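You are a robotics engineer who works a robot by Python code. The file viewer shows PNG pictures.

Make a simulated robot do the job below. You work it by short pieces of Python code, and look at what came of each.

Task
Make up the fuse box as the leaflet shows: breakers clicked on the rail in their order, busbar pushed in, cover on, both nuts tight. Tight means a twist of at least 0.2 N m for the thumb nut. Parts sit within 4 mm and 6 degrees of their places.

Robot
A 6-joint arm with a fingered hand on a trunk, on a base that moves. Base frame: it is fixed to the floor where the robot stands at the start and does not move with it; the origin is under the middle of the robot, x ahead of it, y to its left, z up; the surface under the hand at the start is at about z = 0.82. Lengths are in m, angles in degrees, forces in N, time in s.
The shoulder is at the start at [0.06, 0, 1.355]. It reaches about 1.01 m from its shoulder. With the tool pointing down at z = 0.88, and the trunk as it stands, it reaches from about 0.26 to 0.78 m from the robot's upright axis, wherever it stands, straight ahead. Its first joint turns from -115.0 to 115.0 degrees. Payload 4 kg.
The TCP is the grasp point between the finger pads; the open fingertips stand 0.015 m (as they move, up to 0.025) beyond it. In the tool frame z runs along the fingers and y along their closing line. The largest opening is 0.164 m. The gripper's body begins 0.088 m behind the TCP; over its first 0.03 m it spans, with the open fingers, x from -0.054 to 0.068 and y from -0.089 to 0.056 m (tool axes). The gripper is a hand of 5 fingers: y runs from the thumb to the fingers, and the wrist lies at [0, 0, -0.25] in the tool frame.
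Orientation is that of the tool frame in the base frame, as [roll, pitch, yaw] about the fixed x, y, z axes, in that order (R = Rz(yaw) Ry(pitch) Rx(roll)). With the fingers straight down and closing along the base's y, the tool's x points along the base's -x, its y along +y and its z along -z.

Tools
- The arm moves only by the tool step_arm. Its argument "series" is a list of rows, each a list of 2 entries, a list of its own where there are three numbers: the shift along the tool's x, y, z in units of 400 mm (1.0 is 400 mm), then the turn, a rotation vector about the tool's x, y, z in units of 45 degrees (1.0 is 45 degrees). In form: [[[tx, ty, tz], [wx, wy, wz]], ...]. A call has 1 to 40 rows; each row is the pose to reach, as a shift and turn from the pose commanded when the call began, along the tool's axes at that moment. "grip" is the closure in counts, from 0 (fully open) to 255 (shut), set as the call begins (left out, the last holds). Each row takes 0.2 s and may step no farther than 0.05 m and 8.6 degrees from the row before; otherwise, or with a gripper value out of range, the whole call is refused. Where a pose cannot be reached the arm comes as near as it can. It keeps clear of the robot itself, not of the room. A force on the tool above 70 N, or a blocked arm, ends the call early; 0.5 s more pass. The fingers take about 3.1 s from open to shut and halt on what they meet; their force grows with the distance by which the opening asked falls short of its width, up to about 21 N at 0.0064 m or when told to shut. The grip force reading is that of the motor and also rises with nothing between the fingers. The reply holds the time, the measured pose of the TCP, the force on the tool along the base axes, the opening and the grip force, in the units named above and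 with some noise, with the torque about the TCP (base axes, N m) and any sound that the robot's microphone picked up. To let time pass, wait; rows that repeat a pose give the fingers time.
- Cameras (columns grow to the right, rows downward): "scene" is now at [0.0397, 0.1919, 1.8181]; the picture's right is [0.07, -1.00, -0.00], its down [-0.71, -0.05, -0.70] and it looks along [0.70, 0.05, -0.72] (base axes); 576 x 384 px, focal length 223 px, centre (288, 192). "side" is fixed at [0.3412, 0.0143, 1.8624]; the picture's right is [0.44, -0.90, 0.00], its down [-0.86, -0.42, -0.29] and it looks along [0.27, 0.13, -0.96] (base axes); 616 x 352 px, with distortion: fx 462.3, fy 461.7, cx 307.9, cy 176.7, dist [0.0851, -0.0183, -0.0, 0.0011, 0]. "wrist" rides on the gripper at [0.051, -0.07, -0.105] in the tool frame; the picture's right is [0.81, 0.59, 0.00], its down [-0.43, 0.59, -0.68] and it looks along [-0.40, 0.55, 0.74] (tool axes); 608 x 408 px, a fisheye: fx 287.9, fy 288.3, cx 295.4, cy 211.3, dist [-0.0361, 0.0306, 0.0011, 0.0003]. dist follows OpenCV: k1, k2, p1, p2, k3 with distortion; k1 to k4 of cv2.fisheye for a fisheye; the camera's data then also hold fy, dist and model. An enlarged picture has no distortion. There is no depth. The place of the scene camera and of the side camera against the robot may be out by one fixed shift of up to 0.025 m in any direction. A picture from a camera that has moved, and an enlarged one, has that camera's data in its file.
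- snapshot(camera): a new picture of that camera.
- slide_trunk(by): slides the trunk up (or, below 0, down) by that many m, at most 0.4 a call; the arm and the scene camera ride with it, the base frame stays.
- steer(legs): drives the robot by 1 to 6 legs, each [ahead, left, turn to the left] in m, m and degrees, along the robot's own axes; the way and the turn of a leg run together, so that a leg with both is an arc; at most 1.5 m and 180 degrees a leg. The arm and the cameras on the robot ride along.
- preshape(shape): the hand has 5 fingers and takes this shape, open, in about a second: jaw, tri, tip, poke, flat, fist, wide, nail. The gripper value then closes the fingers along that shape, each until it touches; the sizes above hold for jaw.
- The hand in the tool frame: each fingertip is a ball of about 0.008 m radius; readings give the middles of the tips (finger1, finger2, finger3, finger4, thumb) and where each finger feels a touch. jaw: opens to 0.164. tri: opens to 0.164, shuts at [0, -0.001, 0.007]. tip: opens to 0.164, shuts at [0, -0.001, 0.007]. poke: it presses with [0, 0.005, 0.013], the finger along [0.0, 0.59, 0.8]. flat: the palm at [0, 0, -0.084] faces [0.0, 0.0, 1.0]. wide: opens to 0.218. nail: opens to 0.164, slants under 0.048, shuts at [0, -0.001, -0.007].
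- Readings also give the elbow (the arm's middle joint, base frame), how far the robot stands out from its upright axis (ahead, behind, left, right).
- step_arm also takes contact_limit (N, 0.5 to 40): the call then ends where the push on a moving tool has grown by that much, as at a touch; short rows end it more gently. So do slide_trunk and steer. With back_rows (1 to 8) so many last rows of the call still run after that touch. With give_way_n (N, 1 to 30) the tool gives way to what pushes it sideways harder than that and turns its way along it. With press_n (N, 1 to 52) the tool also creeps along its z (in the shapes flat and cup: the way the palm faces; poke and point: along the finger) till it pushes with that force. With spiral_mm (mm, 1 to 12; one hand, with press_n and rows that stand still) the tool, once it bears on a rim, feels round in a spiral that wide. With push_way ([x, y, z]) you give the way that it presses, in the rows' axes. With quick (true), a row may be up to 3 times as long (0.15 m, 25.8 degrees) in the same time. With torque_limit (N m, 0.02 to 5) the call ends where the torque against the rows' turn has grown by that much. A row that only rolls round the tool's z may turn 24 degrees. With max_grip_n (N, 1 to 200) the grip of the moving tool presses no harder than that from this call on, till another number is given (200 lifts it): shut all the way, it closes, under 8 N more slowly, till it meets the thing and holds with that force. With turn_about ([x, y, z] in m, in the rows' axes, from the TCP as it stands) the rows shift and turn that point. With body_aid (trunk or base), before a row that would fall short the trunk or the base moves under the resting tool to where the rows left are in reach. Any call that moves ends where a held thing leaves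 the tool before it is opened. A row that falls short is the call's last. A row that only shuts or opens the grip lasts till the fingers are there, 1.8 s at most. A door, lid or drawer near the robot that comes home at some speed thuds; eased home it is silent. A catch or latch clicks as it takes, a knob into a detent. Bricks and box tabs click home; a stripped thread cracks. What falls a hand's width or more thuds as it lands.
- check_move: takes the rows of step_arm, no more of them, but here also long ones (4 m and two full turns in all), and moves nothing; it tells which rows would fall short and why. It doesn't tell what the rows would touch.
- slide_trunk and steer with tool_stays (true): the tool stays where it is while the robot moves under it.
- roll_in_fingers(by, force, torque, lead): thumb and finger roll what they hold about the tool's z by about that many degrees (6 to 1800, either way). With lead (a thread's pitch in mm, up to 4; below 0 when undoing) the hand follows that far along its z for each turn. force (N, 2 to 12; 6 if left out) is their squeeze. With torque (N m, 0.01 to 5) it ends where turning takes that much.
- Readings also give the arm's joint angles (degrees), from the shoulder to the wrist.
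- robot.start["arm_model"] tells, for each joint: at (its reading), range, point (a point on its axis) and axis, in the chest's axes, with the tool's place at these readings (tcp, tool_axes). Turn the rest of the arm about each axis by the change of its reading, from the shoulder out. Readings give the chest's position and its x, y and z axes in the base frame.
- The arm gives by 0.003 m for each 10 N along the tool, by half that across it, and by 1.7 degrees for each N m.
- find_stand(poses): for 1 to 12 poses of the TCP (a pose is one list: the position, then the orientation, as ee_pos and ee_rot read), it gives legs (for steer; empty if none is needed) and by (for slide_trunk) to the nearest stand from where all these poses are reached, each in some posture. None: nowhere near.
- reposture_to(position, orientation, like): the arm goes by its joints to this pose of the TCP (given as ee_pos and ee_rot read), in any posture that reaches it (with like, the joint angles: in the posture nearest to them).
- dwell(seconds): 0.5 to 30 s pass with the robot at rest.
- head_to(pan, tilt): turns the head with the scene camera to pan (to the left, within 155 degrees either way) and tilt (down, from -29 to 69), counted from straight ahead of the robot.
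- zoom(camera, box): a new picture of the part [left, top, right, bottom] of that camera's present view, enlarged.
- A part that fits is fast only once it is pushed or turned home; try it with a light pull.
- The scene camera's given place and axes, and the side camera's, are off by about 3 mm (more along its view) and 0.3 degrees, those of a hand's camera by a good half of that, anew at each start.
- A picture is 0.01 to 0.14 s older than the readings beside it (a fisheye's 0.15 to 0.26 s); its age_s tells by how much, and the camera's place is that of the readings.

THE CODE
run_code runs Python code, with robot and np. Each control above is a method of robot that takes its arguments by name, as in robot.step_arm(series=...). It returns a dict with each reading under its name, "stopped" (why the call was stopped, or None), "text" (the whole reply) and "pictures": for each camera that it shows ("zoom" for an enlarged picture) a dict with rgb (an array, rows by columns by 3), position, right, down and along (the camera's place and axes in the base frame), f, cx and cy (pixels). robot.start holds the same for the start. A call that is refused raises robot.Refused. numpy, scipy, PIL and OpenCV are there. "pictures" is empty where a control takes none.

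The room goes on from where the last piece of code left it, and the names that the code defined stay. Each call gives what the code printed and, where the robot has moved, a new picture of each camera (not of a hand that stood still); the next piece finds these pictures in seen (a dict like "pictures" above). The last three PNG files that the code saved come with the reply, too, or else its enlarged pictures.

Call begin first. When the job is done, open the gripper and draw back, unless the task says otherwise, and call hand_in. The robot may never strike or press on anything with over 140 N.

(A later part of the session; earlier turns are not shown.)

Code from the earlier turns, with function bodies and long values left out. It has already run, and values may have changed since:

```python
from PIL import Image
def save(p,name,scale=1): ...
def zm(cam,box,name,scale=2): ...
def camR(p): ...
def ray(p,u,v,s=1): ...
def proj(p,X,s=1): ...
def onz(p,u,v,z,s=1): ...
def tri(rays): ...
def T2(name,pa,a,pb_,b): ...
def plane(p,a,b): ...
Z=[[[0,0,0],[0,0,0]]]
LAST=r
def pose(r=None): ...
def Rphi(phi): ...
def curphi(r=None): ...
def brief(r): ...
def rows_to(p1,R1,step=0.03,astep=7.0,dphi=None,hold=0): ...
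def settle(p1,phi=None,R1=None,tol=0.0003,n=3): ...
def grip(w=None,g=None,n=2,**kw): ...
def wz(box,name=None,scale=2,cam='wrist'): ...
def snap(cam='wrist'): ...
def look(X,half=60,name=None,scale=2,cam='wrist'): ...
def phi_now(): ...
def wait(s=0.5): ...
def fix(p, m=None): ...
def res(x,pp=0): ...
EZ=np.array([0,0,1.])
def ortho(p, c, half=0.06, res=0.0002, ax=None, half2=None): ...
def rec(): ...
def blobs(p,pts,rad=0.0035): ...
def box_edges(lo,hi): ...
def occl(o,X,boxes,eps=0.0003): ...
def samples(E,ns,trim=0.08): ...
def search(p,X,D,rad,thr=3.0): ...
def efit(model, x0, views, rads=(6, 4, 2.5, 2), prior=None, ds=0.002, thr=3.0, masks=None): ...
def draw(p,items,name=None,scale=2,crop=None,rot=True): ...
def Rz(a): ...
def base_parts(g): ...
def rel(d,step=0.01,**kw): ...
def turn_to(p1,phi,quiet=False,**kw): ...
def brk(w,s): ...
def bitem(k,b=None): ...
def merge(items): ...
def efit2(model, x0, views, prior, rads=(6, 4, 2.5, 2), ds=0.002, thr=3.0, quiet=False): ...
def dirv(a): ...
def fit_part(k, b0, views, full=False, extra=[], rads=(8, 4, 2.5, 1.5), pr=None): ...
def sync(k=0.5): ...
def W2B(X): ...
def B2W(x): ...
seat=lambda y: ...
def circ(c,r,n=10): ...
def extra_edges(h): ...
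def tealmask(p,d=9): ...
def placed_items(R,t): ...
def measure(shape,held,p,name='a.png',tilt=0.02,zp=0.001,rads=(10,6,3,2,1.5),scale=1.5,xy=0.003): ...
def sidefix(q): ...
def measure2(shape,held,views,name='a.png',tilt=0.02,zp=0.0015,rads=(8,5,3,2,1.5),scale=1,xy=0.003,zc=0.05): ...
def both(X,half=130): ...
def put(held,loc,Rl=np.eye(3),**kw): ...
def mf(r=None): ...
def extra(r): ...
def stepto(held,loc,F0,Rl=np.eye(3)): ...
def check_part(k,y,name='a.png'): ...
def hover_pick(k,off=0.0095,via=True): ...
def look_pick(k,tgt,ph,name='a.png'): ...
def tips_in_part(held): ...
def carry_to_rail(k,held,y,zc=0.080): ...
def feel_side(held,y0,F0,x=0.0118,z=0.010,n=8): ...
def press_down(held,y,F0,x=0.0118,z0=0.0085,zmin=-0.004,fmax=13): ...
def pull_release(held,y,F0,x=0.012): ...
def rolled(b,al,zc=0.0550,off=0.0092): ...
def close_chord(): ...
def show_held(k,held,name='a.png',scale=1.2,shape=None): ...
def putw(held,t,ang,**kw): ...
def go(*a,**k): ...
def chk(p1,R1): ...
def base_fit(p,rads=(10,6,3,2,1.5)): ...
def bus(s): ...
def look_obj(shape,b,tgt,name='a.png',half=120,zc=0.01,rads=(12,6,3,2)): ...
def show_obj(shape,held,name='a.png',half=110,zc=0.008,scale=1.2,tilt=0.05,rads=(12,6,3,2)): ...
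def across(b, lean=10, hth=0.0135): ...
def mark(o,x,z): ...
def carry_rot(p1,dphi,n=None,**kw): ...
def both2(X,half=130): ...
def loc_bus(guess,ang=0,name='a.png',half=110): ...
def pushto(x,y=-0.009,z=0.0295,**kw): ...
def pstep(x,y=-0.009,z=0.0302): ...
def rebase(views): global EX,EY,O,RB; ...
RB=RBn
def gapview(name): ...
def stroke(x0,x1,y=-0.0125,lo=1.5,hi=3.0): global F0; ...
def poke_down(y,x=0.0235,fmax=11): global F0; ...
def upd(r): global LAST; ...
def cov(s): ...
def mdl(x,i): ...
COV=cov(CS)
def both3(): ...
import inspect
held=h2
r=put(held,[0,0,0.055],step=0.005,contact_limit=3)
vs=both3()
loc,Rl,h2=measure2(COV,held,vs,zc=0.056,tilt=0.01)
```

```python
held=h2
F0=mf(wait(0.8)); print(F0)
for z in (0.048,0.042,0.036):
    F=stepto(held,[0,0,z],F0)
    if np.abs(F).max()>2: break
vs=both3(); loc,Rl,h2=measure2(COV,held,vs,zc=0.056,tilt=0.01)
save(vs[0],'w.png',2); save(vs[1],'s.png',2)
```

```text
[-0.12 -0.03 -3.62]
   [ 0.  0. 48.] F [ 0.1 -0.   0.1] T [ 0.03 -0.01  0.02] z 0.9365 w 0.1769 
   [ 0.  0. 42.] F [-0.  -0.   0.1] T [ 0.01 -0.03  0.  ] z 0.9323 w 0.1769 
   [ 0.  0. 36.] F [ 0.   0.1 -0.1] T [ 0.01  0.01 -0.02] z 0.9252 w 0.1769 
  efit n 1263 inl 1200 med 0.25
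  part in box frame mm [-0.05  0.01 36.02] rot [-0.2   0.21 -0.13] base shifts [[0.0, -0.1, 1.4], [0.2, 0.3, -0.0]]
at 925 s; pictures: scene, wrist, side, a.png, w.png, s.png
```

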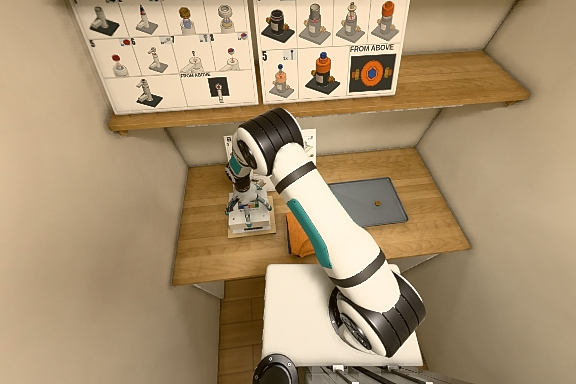

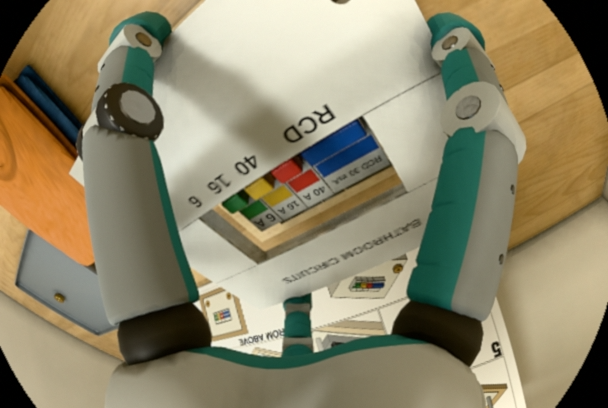

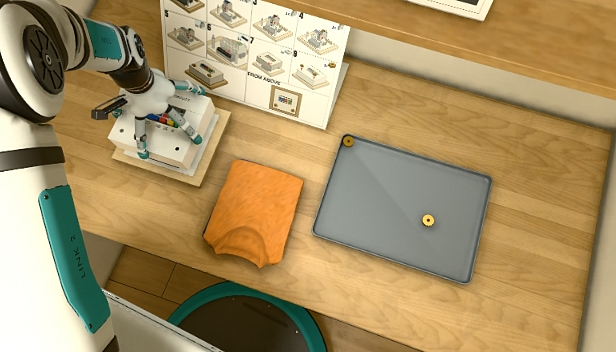

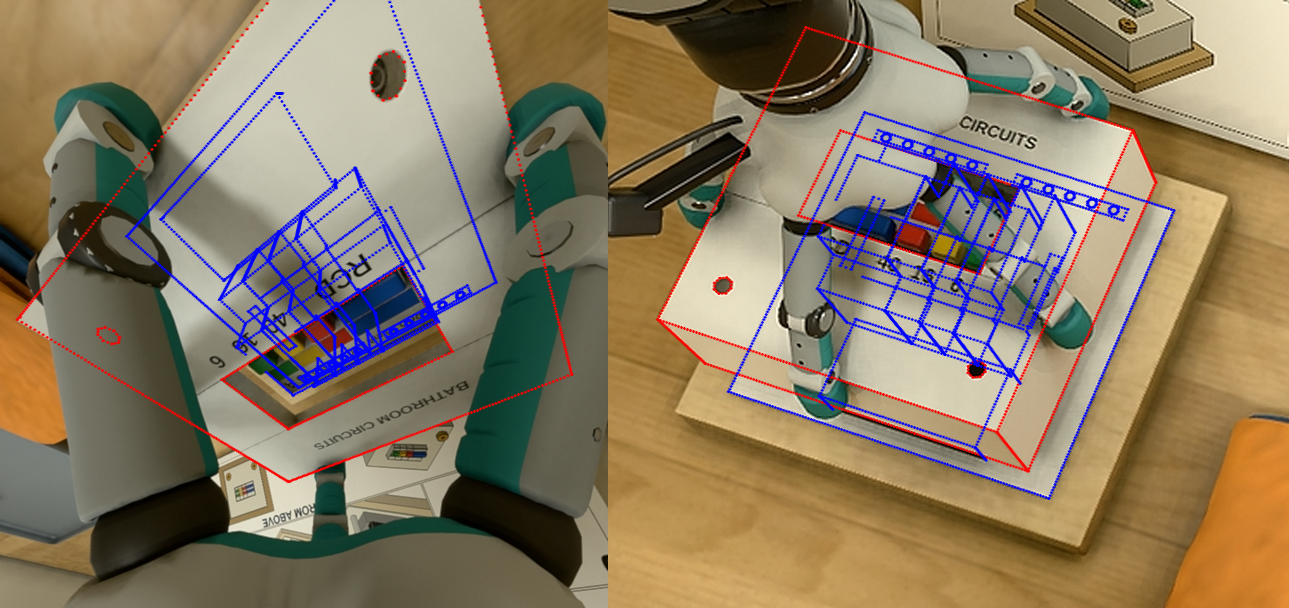

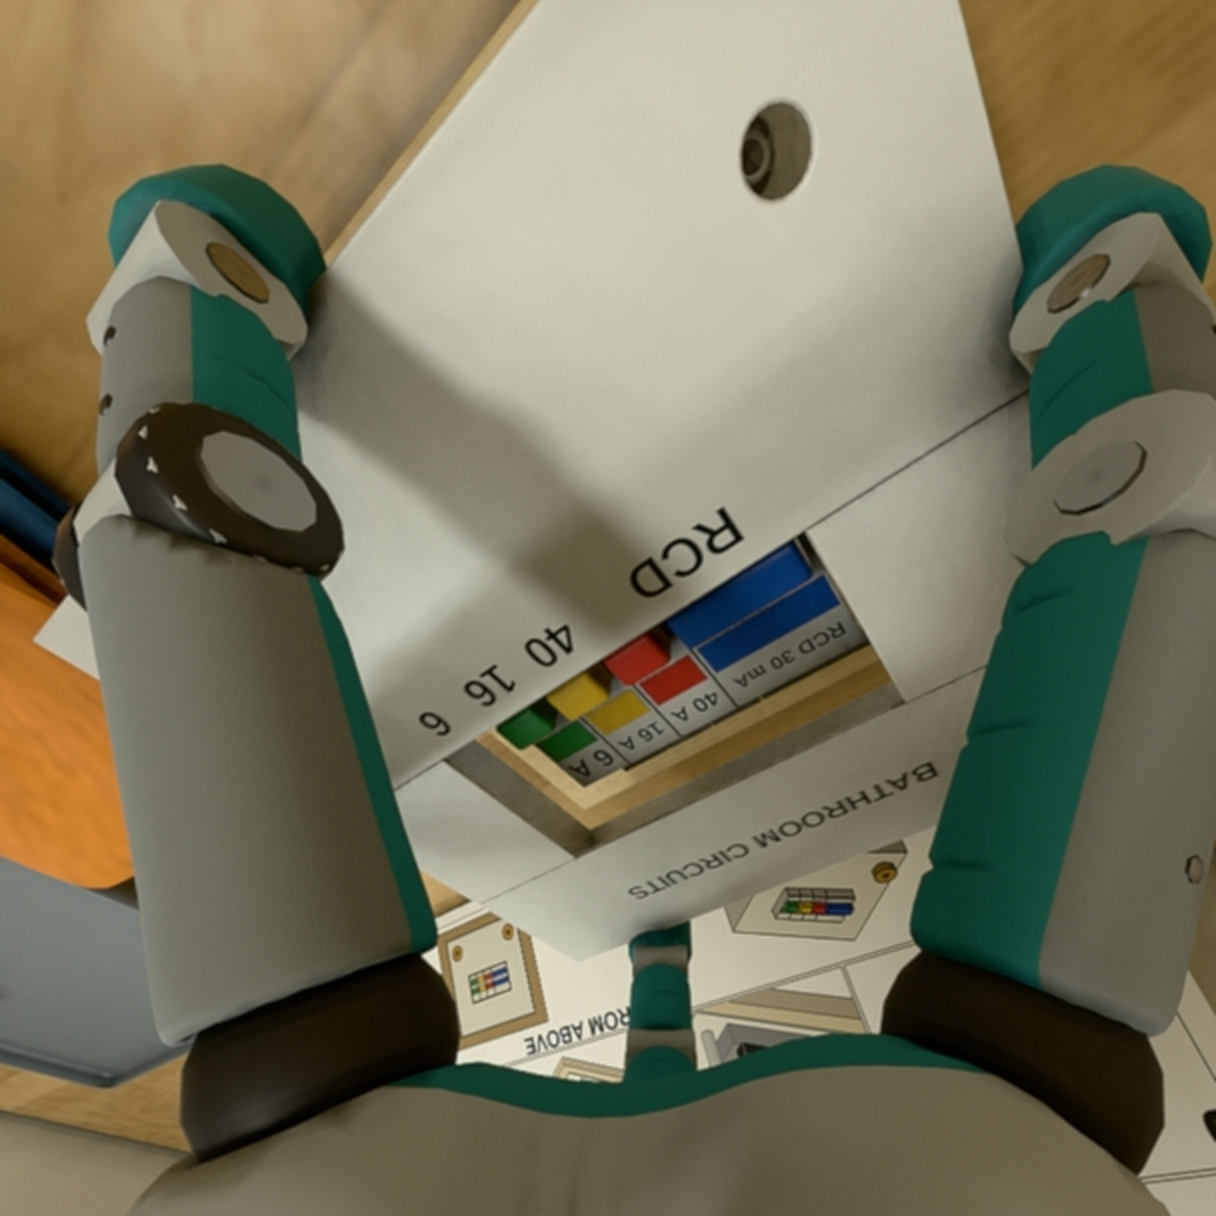

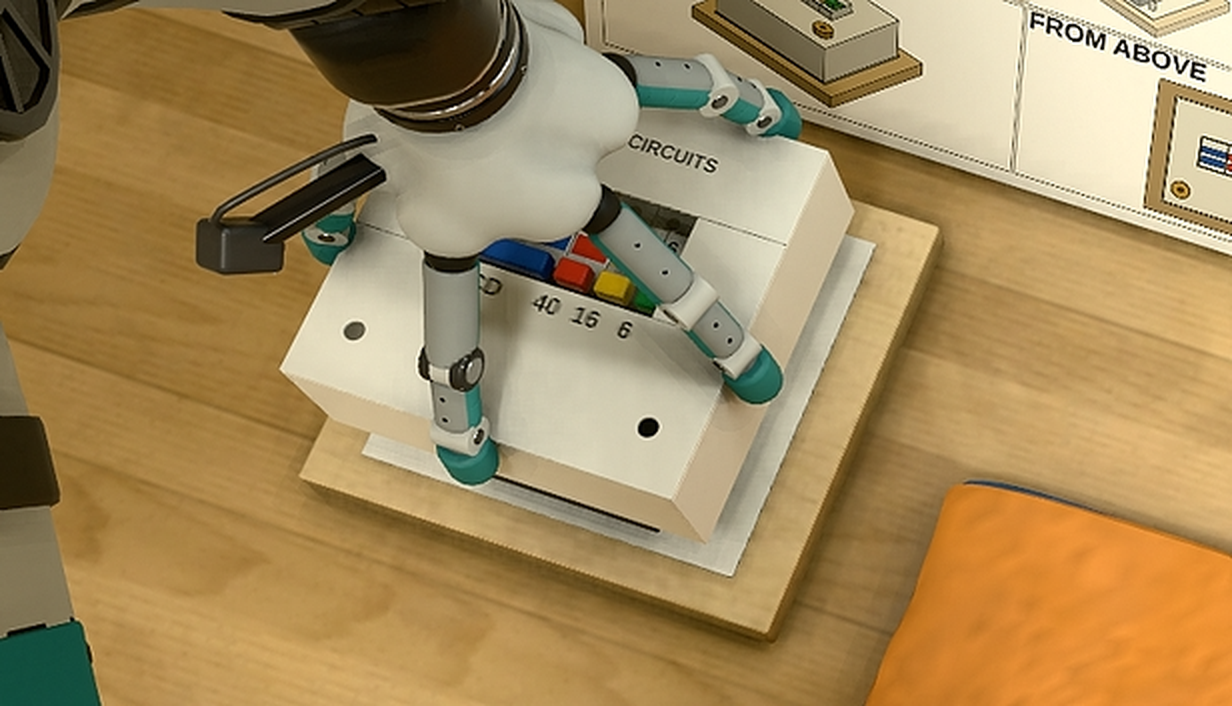

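```python
for z in np.arange(0.033,0.0085,-0.002):
    F=stepto(held,[0,0,z],F0)
    if np.abs(F).max()>1.5: break
vs=both3(); loc,Rl,h2=measure2(COV,held,vs,zc=0.056,tilt=0.01,name=None)
save(vs[0],'w.png',2); save(vs[1],'s.png',2)
```

```text
[ 0.  0. 33.] F [0.1 0.1 0.4] T [-0.   -0.04 -0.02] z 0.9224 w 0.1769 
   [ 0.  0. 31.] F [ 0.1 -0.1  0.2] T [ 0.   -0.06  0.01] z 0.9197 w 0.1769 
   [ 0.  0. 29.] F [ 0.2 -0.1 -0.2] T [-0.01 -0.04  0.01] z 0.9174 w 0.1769 
   [ 0.  0. 27.] F [0.3 0.2 0.4] T [-0.01 -0.06  0.  ] z 0.9169 w 0.1769 
   [ 0.  0. 25.] F [ 0.2  0.1 -0. ] T [ 0.02 -0.04  0.  ] z 0.9134 w 0.1769 
   [ 0.  0. 23.] F [ 0.2 -0.  -0.1] T [-0.02 -0.03  0.  ] z 0.9132 w 0.1769 
   [ 0.  0. 21.] F [0.1 0.2 0.1] T [ 0.01 -0.02  0.  ] z 0.9097 w 0.1769 
   [ 0.  0. 19.] F [ 0.  -0.2  0.2] T [ 0.01 -0.02 -0.01] z 0.9078 w 0.1769 
   [ 0.  0. 17.] F [ 0.1  0.2 -0.1] T [-0.   -0.03  0.04] z 0.9062 w 0.1769 
   [ 0.  0. 15.] F [ 0.1 -0.1  0.1] T [ 0.01 -0.1  -0.05] z 0.9043 w 0.1769 
   [ 0.  0. 13.] F [-0.  -0.  -0.1] T [-0.03 -0.06  0.  ] z 0.9005 w 0.1769 
   [ 0.  0. 11.] F [-0.1 -0.1  0.3] T [-0.   -0.04  0.  ] z 0.9010 w 0.1769 
   [0. 0. 9.] F [ 0.3 -0.2 -0.1] T [ 0.01 -0.04  0.  ] z 0.8977 w 0.1769 
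  efit n 1268 inl 1204 med 0.25
  part in box frame mm [ 0.26 -0.18  9.23] rot [ 0.08  0.06 -0.12] base shifts [[-0.5, 0.7, -0.2], [0.2, 0.3, -0.0]]
at 940 s; pictures: scene, wrist, side, w.png, s.png
```

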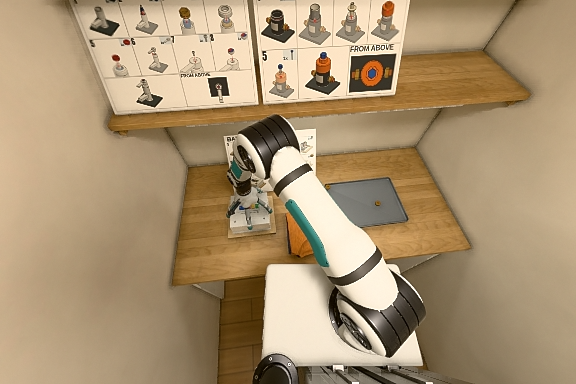

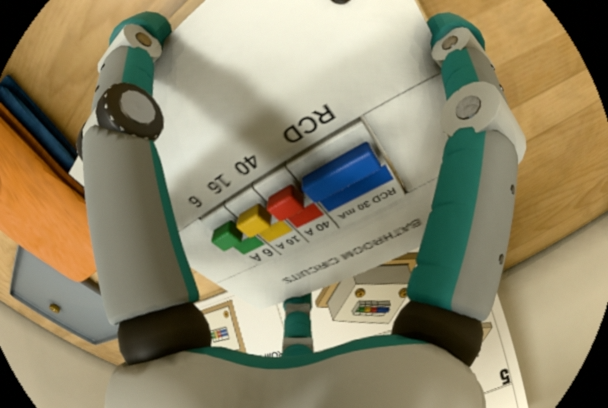

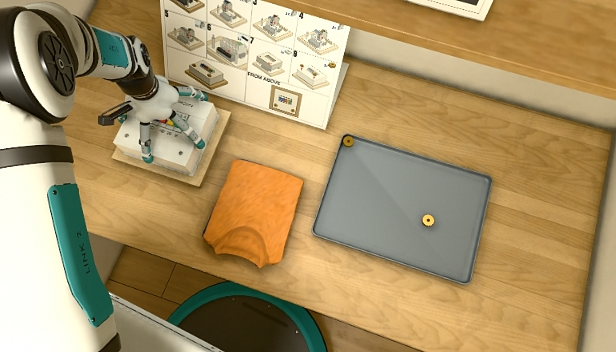

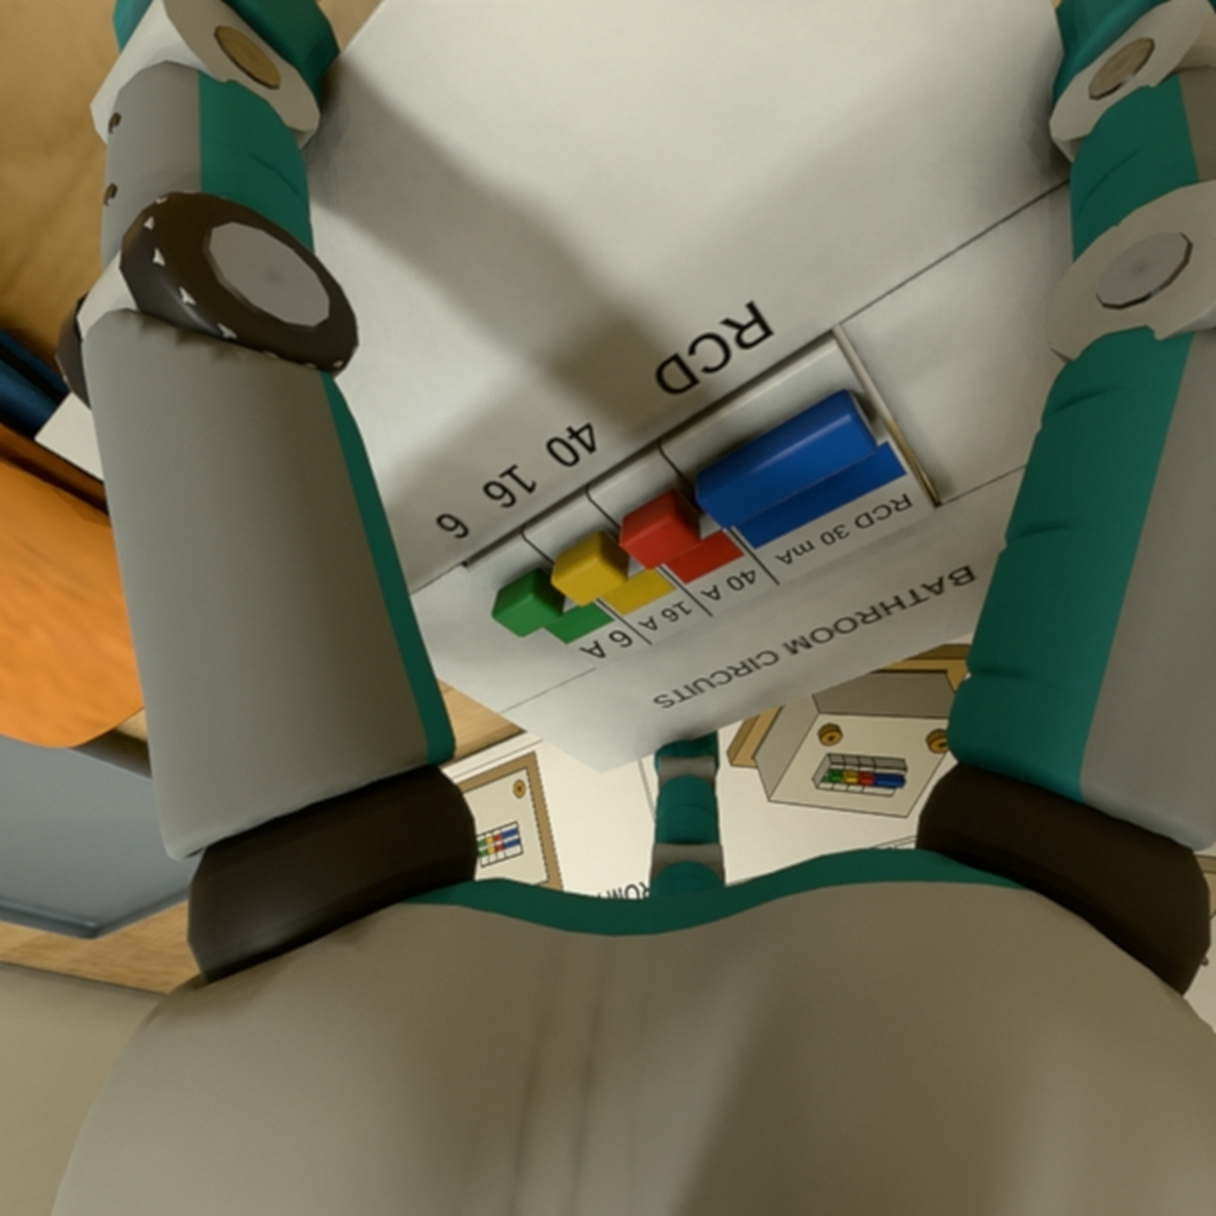

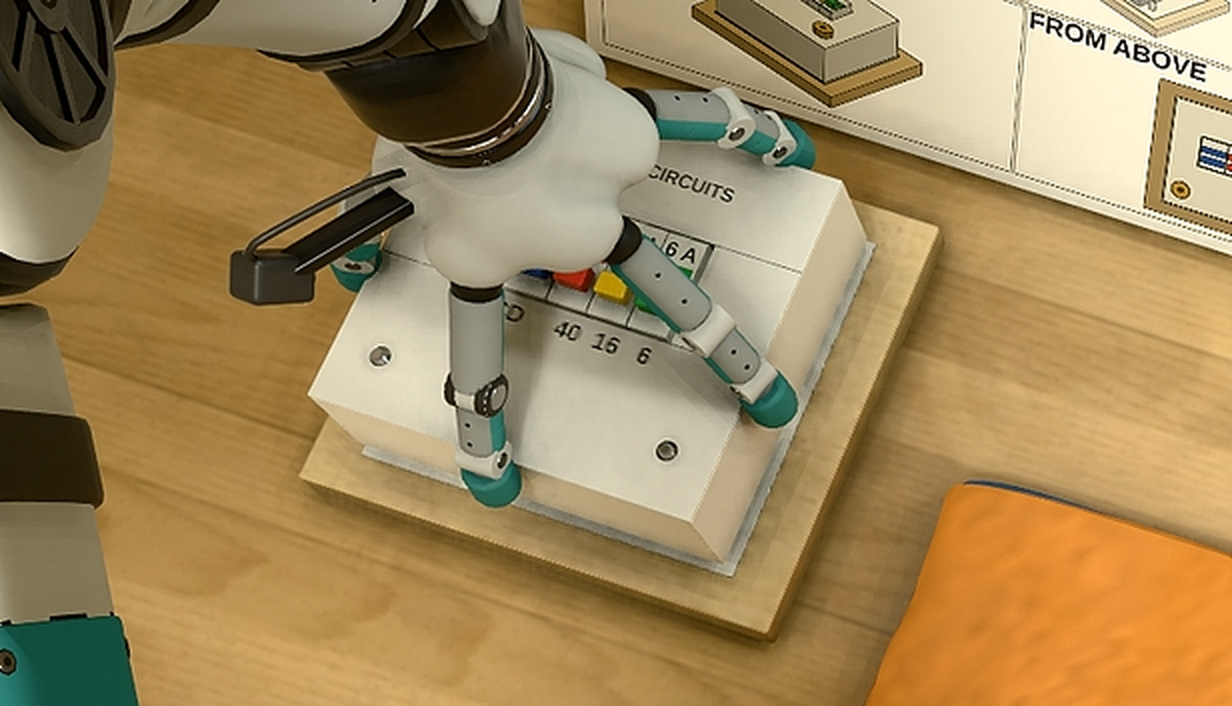

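```python
for z in [0.007,0.005,0.003,0.002,0.001,0,-0.001,-0.002,-0.003,-0.004,-0.005]:
    F=stepto(held,[0,0,z],F0)
    if np.abs(F[:2]).max()>2.5 or F[2]>4.5: break
vs=both3(); loc,Rl,h2=measure2(COV,held,vs,zc=0.056,tilt=0.01,name=None)
save(vs[1],'s.png',2)
```

```text
[0. 0. 7.] F [-0.1  0.6 -0.2] T [-0.01 -0.02 -0.01] z 0.8960 w 0.1769 
   [0. 0. 5.] F [ 0.3 -0.1 -0. ] T [ 0.   -0.05  0.01] z 0.8948 w 0.1769 
   [0. 0. 3.] F [0.1 0.  0.5] T [ 0.01 -0.03  0.01] z 0.8913 w 0.1769 
   [0. 0. 2.] F [ 0.4  0.1 -0.1] T [-0.02 -0.04  0.  ] z 0.8919 w 0.1769 
   [0. 0. 1.] F [ 0.5 -0.   0.1] T [ 0.01 -0.03 -0.02] z 0.8919 w 0.1769 
   [0 0 0] F [ 0.1 -0.5  0.8] T [ 0.06 -0.06 -0.02] z 0.8904 w 0.177 
   [ 0.  0. -1.] F [ 0.3 -0.7  2.4] T [ 0.14 -0.15 -0.02] z 0.8885 w 0.177 
   [ 0.  0. -2.] F [-0.1 -0.5  3.7] T [ 0.07 -0.13  0.  ] z 0.8884 w 0.177 
   [ 0.  0. -3.] F [-0.5 -0.1  6.6] T [ 0.11 -0.13 -0.03] z 0.8883 w 0.1771 
  efit n 1313 inl 1249 med 0.26
  part in box frame mm [ 1.25  0.97 -0.54] rot [-0.07 -0.45 -0.28] base shifts [[-0.2, 0.1, 1.0], [0.0, -0.2, -0.0]]
at 950 s; pictures: scene, wrist, side, s.png
```

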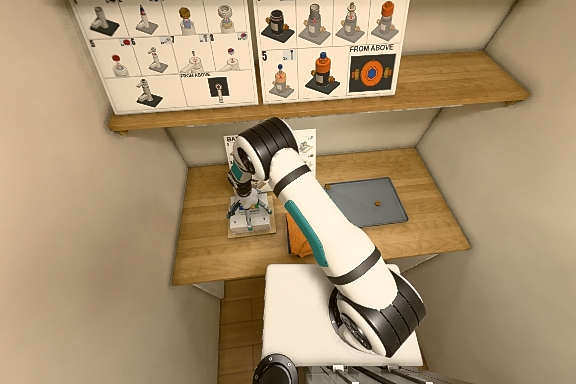

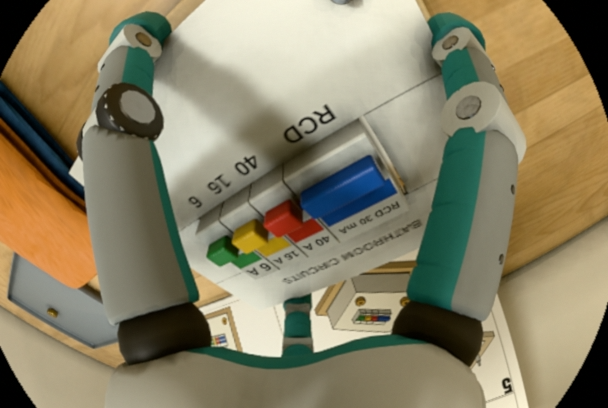

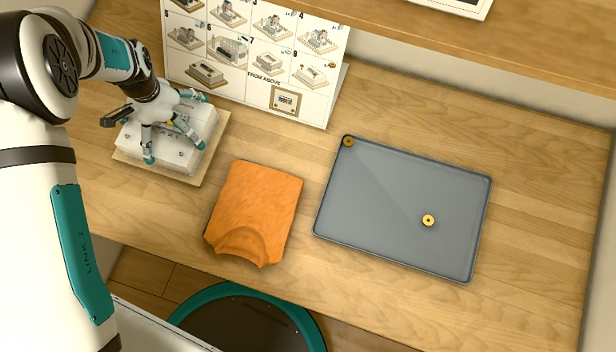

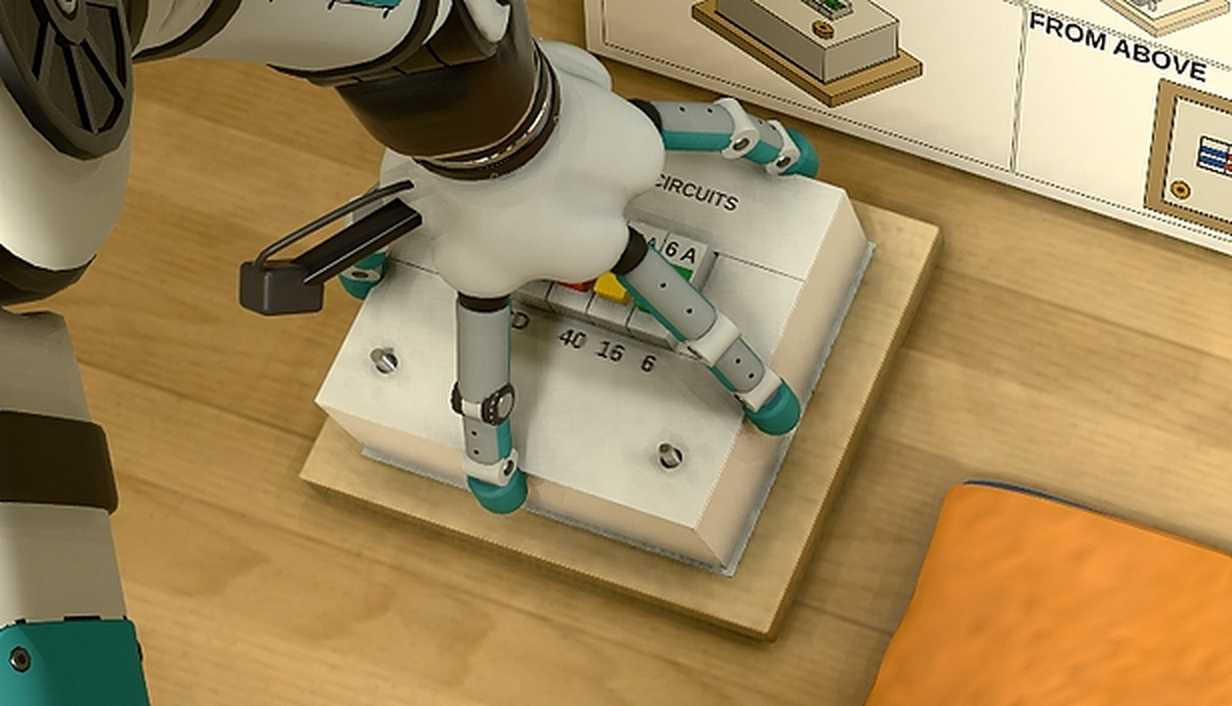

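```python
F=stepto(held,[0,0,-0.002],F0)
for n in (10,6,3):
    r=upd(robot.step_arm(series=Z*4,grip=255,max_grip_n=n)); print(n,r['finger_force'],r['gripper_width'],RB.T@mf(),extra(r))
r=grip(g=int(255*(1-0.198/0.218)),n=4)
print(mf())
```

```text
[ 0.  0. -2.] F [-0.1 -0.1  4.6] T [ 0.15 -0.15 -0.01] z 0.8884 w 0.177 
10 10.1 0.1785 [-0.4319  0.0932  0.79  ] 
6 6.2 0.1769 [-0.7904  0.127   0.64  ] 
3 3.1 0.178 [-0.7169 -0.013   0.49  ] 
t 957.6 pos [0.5943, 0.4701, 0.8887] rot [-179.9, 0.2, 96.8] phi 6.8 F [0.6, -0.1, 0.1] T [0.01, 0.0, -0.01] w 0.1983 ff 0.1 j7 30.8 stop None | mean force: [-0.05, 0.16, -0.36]
  tips [[0.102, -0.0323, -0.0048], [0.0631, 0.0862, -0.0042], [-0.0627, 0.0864, -0.0042], [-0.1016, -0.0328, -0.0048], [-0.0003, -0.1066, -0.0046]]
[-0.05  0.16 -0.36]
at 958 s; pictures: scene, wrist, side
```

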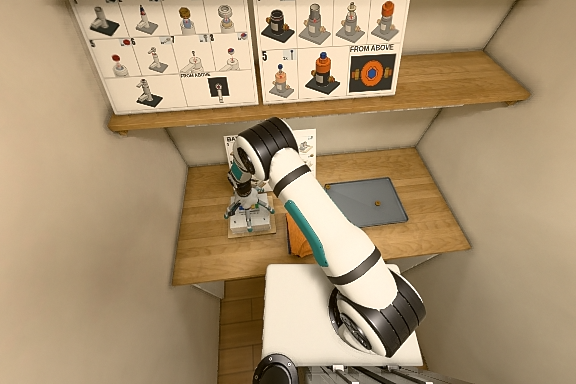

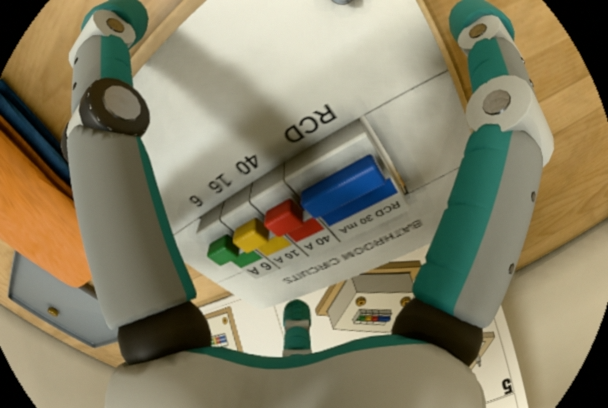

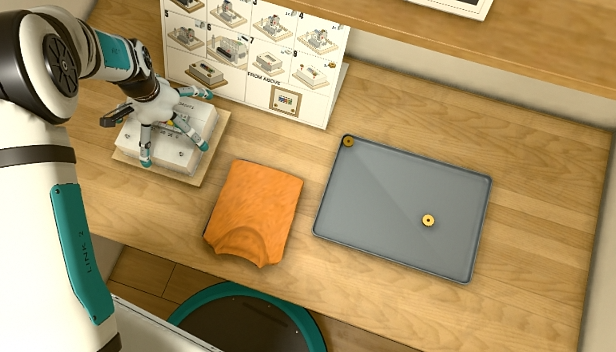

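```python
r=rel([0,0,0.04],step=0.008,contact_limit=3,quiet=True); print(r['stopped'])
r=go(B2W([-0.06,0,0.135]),phi=6.98,quiet=True)
r=upd(robot.preshape(shape='tip')); brief(r); print(r['fingertips'])
print(sync(0.5))
wait()
S1=B2W([-0.0553,0.0642,0.0625]); S2=B2W([-0.0553,-0.0642,0.0625])
p1=look(S1,25,'a.png',1); p2=look(S2,25,'b.png',1)
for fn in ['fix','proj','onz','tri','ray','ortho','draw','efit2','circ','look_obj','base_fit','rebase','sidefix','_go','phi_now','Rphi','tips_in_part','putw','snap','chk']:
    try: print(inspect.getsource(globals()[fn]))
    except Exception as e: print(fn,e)
```

```text
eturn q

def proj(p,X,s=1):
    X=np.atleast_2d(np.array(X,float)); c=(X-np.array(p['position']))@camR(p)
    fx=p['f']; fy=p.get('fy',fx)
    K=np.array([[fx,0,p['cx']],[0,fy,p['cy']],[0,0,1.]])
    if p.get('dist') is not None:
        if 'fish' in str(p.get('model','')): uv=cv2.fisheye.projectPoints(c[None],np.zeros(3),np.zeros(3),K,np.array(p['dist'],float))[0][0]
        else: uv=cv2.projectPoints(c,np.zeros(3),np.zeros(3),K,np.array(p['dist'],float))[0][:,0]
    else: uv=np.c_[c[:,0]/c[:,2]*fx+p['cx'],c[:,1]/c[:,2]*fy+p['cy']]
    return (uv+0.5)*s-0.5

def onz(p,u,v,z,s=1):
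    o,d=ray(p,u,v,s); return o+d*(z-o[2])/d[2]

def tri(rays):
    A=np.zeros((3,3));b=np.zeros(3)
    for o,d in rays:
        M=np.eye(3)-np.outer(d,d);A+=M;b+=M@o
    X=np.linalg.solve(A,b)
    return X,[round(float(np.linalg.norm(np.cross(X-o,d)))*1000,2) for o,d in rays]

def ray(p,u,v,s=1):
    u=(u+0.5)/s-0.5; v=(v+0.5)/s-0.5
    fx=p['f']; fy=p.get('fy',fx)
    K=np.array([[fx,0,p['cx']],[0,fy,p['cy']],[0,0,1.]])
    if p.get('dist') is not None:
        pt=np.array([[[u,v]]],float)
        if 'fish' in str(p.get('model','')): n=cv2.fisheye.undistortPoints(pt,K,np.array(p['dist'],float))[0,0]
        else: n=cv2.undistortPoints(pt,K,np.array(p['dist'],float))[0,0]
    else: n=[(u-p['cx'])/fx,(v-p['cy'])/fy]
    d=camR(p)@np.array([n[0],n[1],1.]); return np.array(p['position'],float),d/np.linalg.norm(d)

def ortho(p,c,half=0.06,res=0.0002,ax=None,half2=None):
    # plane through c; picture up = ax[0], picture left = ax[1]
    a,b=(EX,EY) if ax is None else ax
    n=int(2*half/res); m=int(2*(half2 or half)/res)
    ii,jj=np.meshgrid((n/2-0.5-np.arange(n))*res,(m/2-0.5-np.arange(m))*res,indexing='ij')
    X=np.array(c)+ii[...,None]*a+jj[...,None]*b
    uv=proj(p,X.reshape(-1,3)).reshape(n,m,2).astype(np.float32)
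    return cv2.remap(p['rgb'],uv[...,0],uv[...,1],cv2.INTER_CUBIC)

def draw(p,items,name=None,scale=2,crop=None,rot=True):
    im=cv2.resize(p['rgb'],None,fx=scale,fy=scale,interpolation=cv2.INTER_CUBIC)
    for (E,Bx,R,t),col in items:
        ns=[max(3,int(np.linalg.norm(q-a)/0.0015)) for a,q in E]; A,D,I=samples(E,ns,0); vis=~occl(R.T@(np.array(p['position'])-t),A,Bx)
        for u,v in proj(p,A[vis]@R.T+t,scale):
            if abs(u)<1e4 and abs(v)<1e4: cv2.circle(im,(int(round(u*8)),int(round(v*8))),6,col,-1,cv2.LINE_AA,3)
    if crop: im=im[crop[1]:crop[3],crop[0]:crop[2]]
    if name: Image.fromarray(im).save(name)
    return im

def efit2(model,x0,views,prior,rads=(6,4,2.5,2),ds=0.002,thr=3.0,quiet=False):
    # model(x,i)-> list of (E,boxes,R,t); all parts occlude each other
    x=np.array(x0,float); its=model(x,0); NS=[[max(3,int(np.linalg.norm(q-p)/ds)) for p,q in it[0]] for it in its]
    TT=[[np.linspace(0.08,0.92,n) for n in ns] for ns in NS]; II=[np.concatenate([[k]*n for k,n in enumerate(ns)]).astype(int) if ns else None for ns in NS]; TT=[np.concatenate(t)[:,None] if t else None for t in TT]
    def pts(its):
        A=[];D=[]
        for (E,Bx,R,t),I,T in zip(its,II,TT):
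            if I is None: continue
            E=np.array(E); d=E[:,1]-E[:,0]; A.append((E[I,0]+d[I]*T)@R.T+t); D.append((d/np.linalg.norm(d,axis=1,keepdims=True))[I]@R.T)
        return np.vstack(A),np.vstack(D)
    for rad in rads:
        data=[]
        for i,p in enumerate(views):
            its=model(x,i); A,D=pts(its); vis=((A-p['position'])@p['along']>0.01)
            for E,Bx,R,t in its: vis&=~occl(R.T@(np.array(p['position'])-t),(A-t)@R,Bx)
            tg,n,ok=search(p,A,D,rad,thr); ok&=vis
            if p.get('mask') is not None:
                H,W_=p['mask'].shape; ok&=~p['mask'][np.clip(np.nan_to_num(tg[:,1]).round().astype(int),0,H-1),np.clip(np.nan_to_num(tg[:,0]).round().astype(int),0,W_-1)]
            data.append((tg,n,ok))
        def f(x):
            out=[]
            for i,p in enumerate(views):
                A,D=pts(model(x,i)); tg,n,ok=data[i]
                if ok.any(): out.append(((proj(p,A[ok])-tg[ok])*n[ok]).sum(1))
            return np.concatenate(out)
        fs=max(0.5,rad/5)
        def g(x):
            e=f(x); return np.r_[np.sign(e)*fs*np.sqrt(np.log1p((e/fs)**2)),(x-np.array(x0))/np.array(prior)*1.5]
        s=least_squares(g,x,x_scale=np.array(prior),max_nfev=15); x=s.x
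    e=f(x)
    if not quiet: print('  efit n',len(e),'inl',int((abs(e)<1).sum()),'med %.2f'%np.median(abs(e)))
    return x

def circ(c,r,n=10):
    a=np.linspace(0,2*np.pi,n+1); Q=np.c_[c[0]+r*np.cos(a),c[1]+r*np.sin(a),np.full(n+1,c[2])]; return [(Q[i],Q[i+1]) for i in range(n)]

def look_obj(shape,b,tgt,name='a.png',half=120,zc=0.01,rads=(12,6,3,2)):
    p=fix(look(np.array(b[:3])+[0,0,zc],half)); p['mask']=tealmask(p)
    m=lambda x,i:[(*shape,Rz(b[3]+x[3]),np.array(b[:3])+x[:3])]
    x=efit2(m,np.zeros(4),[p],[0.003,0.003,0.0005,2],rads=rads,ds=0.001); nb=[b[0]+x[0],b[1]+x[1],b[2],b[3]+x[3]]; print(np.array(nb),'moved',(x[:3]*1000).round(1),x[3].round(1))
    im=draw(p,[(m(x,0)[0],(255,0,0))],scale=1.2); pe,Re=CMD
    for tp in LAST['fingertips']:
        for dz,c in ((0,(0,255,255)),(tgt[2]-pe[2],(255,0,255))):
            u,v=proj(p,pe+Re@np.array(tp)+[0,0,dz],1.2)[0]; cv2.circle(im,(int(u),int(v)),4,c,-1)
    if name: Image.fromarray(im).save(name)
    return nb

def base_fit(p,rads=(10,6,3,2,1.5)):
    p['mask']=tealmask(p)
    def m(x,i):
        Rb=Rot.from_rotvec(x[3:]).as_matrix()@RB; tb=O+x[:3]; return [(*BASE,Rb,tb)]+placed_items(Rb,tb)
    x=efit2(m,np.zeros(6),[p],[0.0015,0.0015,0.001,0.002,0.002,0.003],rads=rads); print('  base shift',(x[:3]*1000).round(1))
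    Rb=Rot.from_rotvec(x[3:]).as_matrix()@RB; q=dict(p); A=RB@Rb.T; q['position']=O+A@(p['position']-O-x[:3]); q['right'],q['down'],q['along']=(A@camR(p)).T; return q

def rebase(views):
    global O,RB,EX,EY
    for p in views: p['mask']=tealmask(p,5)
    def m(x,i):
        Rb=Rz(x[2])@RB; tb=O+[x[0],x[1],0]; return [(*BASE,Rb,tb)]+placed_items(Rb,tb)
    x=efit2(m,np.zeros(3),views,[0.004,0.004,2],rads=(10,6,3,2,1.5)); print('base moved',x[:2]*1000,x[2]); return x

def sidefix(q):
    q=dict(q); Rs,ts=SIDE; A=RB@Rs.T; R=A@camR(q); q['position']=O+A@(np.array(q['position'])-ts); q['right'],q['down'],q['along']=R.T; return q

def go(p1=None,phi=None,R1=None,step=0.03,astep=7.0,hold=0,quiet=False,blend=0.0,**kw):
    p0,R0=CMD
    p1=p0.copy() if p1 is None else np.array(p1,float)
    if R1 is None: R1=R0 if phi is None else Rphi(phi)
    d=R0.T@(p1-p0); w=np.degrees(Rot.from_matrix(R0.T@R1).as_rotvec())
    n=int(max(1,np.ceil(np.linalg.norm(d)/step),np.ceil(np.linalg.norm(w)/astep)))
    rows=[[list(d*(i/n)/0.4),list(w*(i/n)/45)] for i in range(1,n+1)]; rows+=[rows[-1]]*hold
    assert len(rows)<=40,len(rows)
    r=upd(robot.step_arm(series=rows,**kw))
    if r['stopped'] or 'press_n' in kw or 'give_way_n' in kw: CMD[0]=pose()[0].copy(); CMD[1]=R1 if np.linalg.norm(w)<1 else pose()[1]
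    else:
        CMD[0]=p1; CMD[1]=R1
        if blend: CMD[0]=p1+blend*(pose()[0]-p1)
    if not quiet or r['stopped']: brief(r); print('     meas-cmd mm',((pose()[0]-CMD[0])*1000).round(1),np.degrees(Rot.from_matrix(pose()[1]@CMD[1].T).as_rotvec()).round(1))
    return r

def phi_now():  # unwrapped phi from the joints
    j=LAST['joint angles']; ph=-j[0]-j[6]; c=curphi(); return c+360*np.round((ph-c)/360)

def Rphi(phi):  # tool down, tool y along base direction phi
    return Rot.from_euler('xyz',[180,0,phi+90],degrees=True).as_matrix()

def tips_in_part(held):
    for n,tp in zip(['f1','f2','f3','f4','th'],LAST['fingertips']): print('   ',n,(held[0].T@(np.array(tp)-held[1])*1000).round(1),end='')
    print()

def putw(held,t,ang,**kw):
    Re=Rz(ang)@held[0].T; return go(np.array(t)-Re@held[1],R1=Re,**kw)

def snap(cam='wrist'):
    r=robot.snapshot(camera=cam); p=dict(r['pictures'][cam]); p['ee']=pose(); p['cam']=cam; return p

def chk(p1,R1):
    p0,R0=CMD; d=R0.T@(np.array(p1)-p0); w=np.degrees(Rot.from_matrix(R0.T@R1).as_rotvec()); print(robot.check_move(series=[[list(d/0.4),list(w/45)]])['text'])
at 962 s; pictures: scene, wrist, side, a.png, b.png
```

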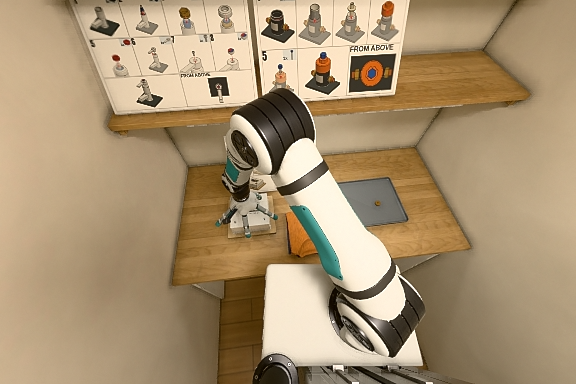

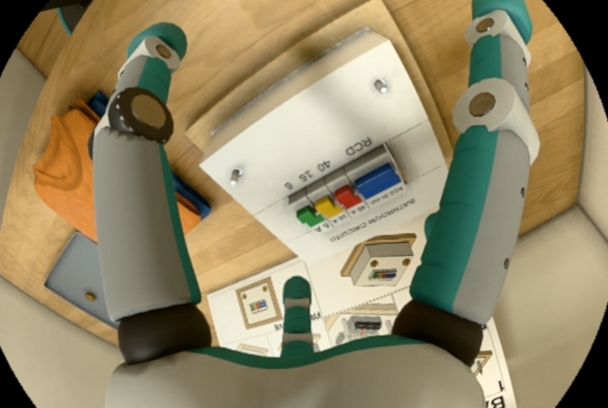

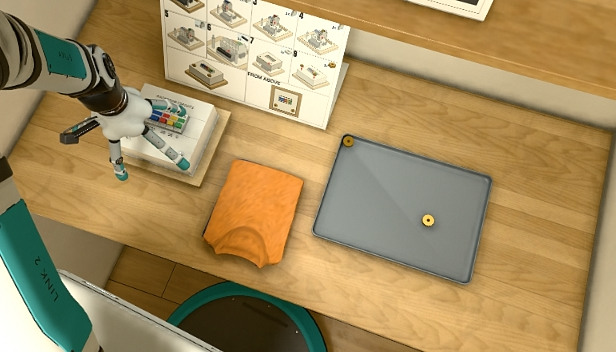

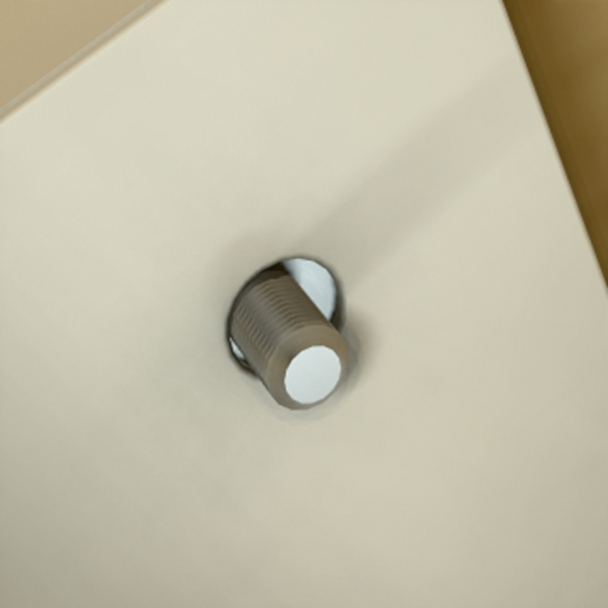

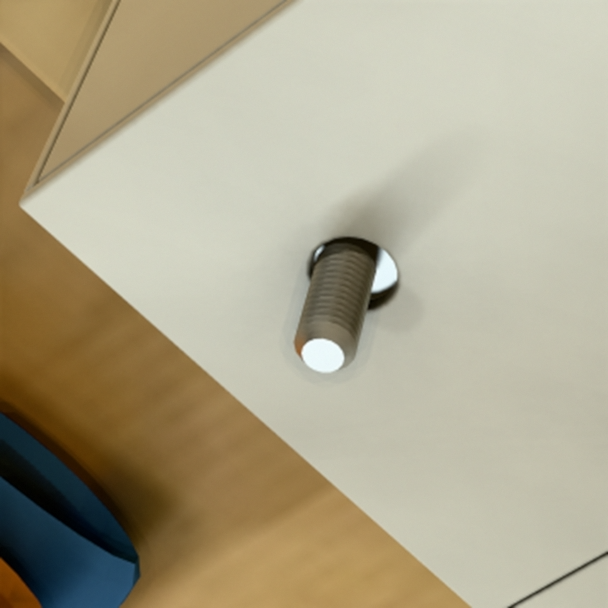

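```python
def vortho(p,c,half=0.012,res=0.00004):
    d=np.array(p['position'])-c; d[2]=0; d/=np.linalg.norm(d); left=np.cross(EZ,-d)
    return ortho(p,c,half,res,(EZ,left)),d
ims=[]
for p,S in ((p1,S1),(p2,S2)):
    q=fix(p); d=np.array(q['position'])-S; d[2]=0; d/=np.linalg.norm(d)
    im,_=vortho(q,S+d*0.003); ims.append(im)
    g=im.astype(float).mean(2)[170:400,270:330].mean(1); g=g-np.convolve(g,np.ones(31)/31,'same'); g=g[20:-20]
    fs=np.linspace(0.4,2,400); a=[abs((g*np.hanning(len(g))*np.exp(2j*np.pi*np.arange(len(g))*0.04/f)).sum()) for f in fs]; print('pitch',fs[np.argmax(a)])
Image.fromarray(np.hstack(ims)).save('a.png')
p=wz([155,0,355,130],'b.png',2,cam='side')
```

```text
pitch 1.0416040100250625
pitch 1.005513784461153
at 962 s; pictures: a.png, b.png
```

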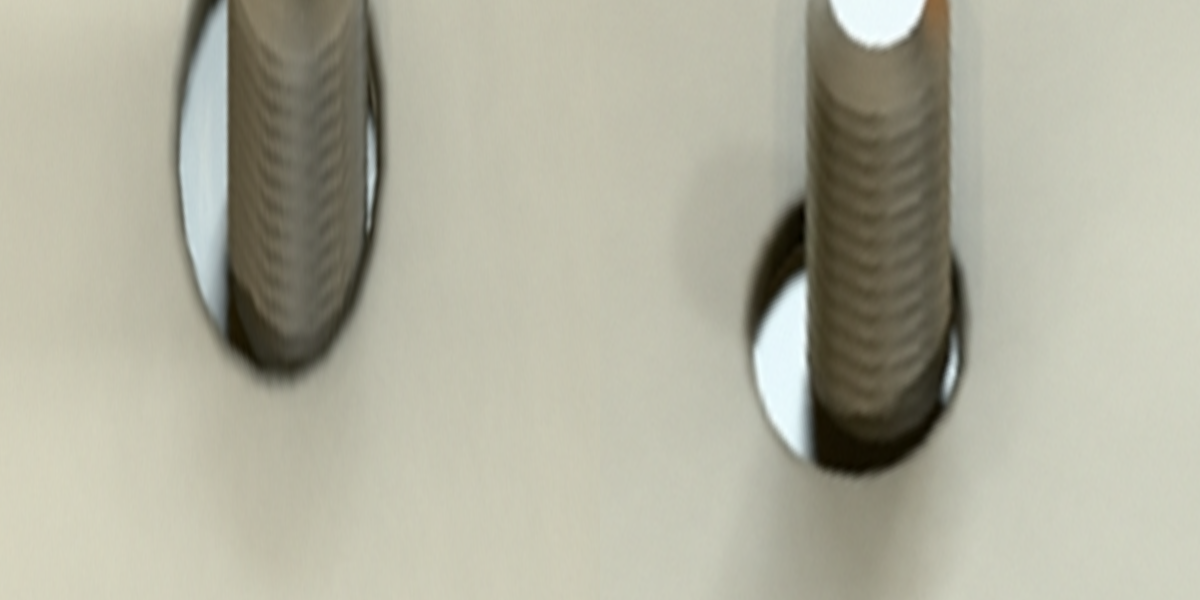

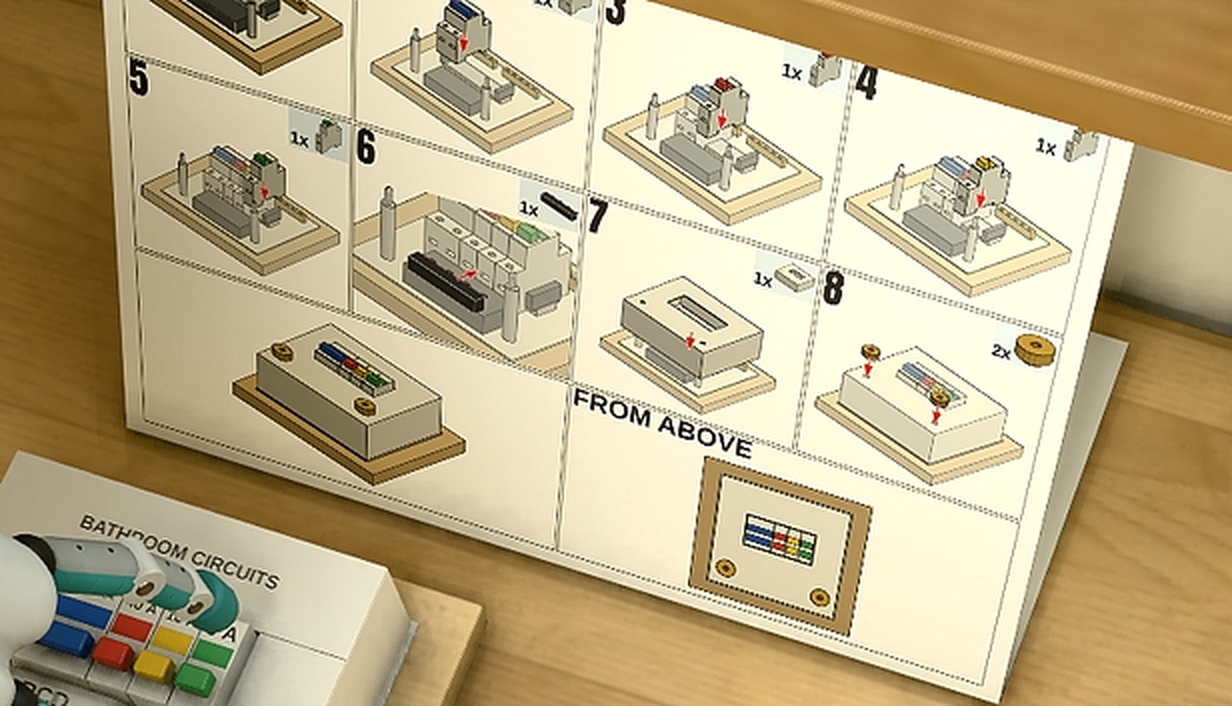

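```python
r=go([0.58,0.10,0.975],phi=-5,quiet=True,step=0.04)
r=go([0.653,-0.154,0.885],phi=-18,step=0.03)
r=grip(w=0.06,max_grip_n=200)
print(sync(0.5)); wait()
N2=np.array([0.653,-0.154,0.8285])
pa=fix(look(N2,40,'a.png',1.5))
```

```text
t 967.6 pos [0.6533, -0.1527, 0.8838] rot [-179.9, -0.2, 72.1] phi -17.9 F [0.3, 0.0, 0.1] T [0.01, 0.02, -0.02] w 0.1635 ff 0.1 j7 -12.2 stop None | 
     meas-cmd mm [ 0.3  1.3 -1.2] [0.2 0.  0.1]
t 970.5 pos [0.6534, -0.1527, 0.8838] rot [-179.9, -0.2, 72.1] phi -17.9 F [0.2, 0.6, 0.3] T [0.03, 0.0, -0.02] w 0.0608 ff 0.1 j7 -12.2 stop None | mean force: [-0.11, -0.14, -0.09]
  tips [[0.1136, -0.0373, -0.0111], [0.022, 0.0307, 0.0065], [-0.0216, 0.0303, 0.0065], [-0.1129, -0.0357, -0.0104], [-0.0004, -0.0378, 0.0056]]
[ 0.3  0.6 -1.3]
at 971 s; pictures: scene, wrist, side, a.png
```

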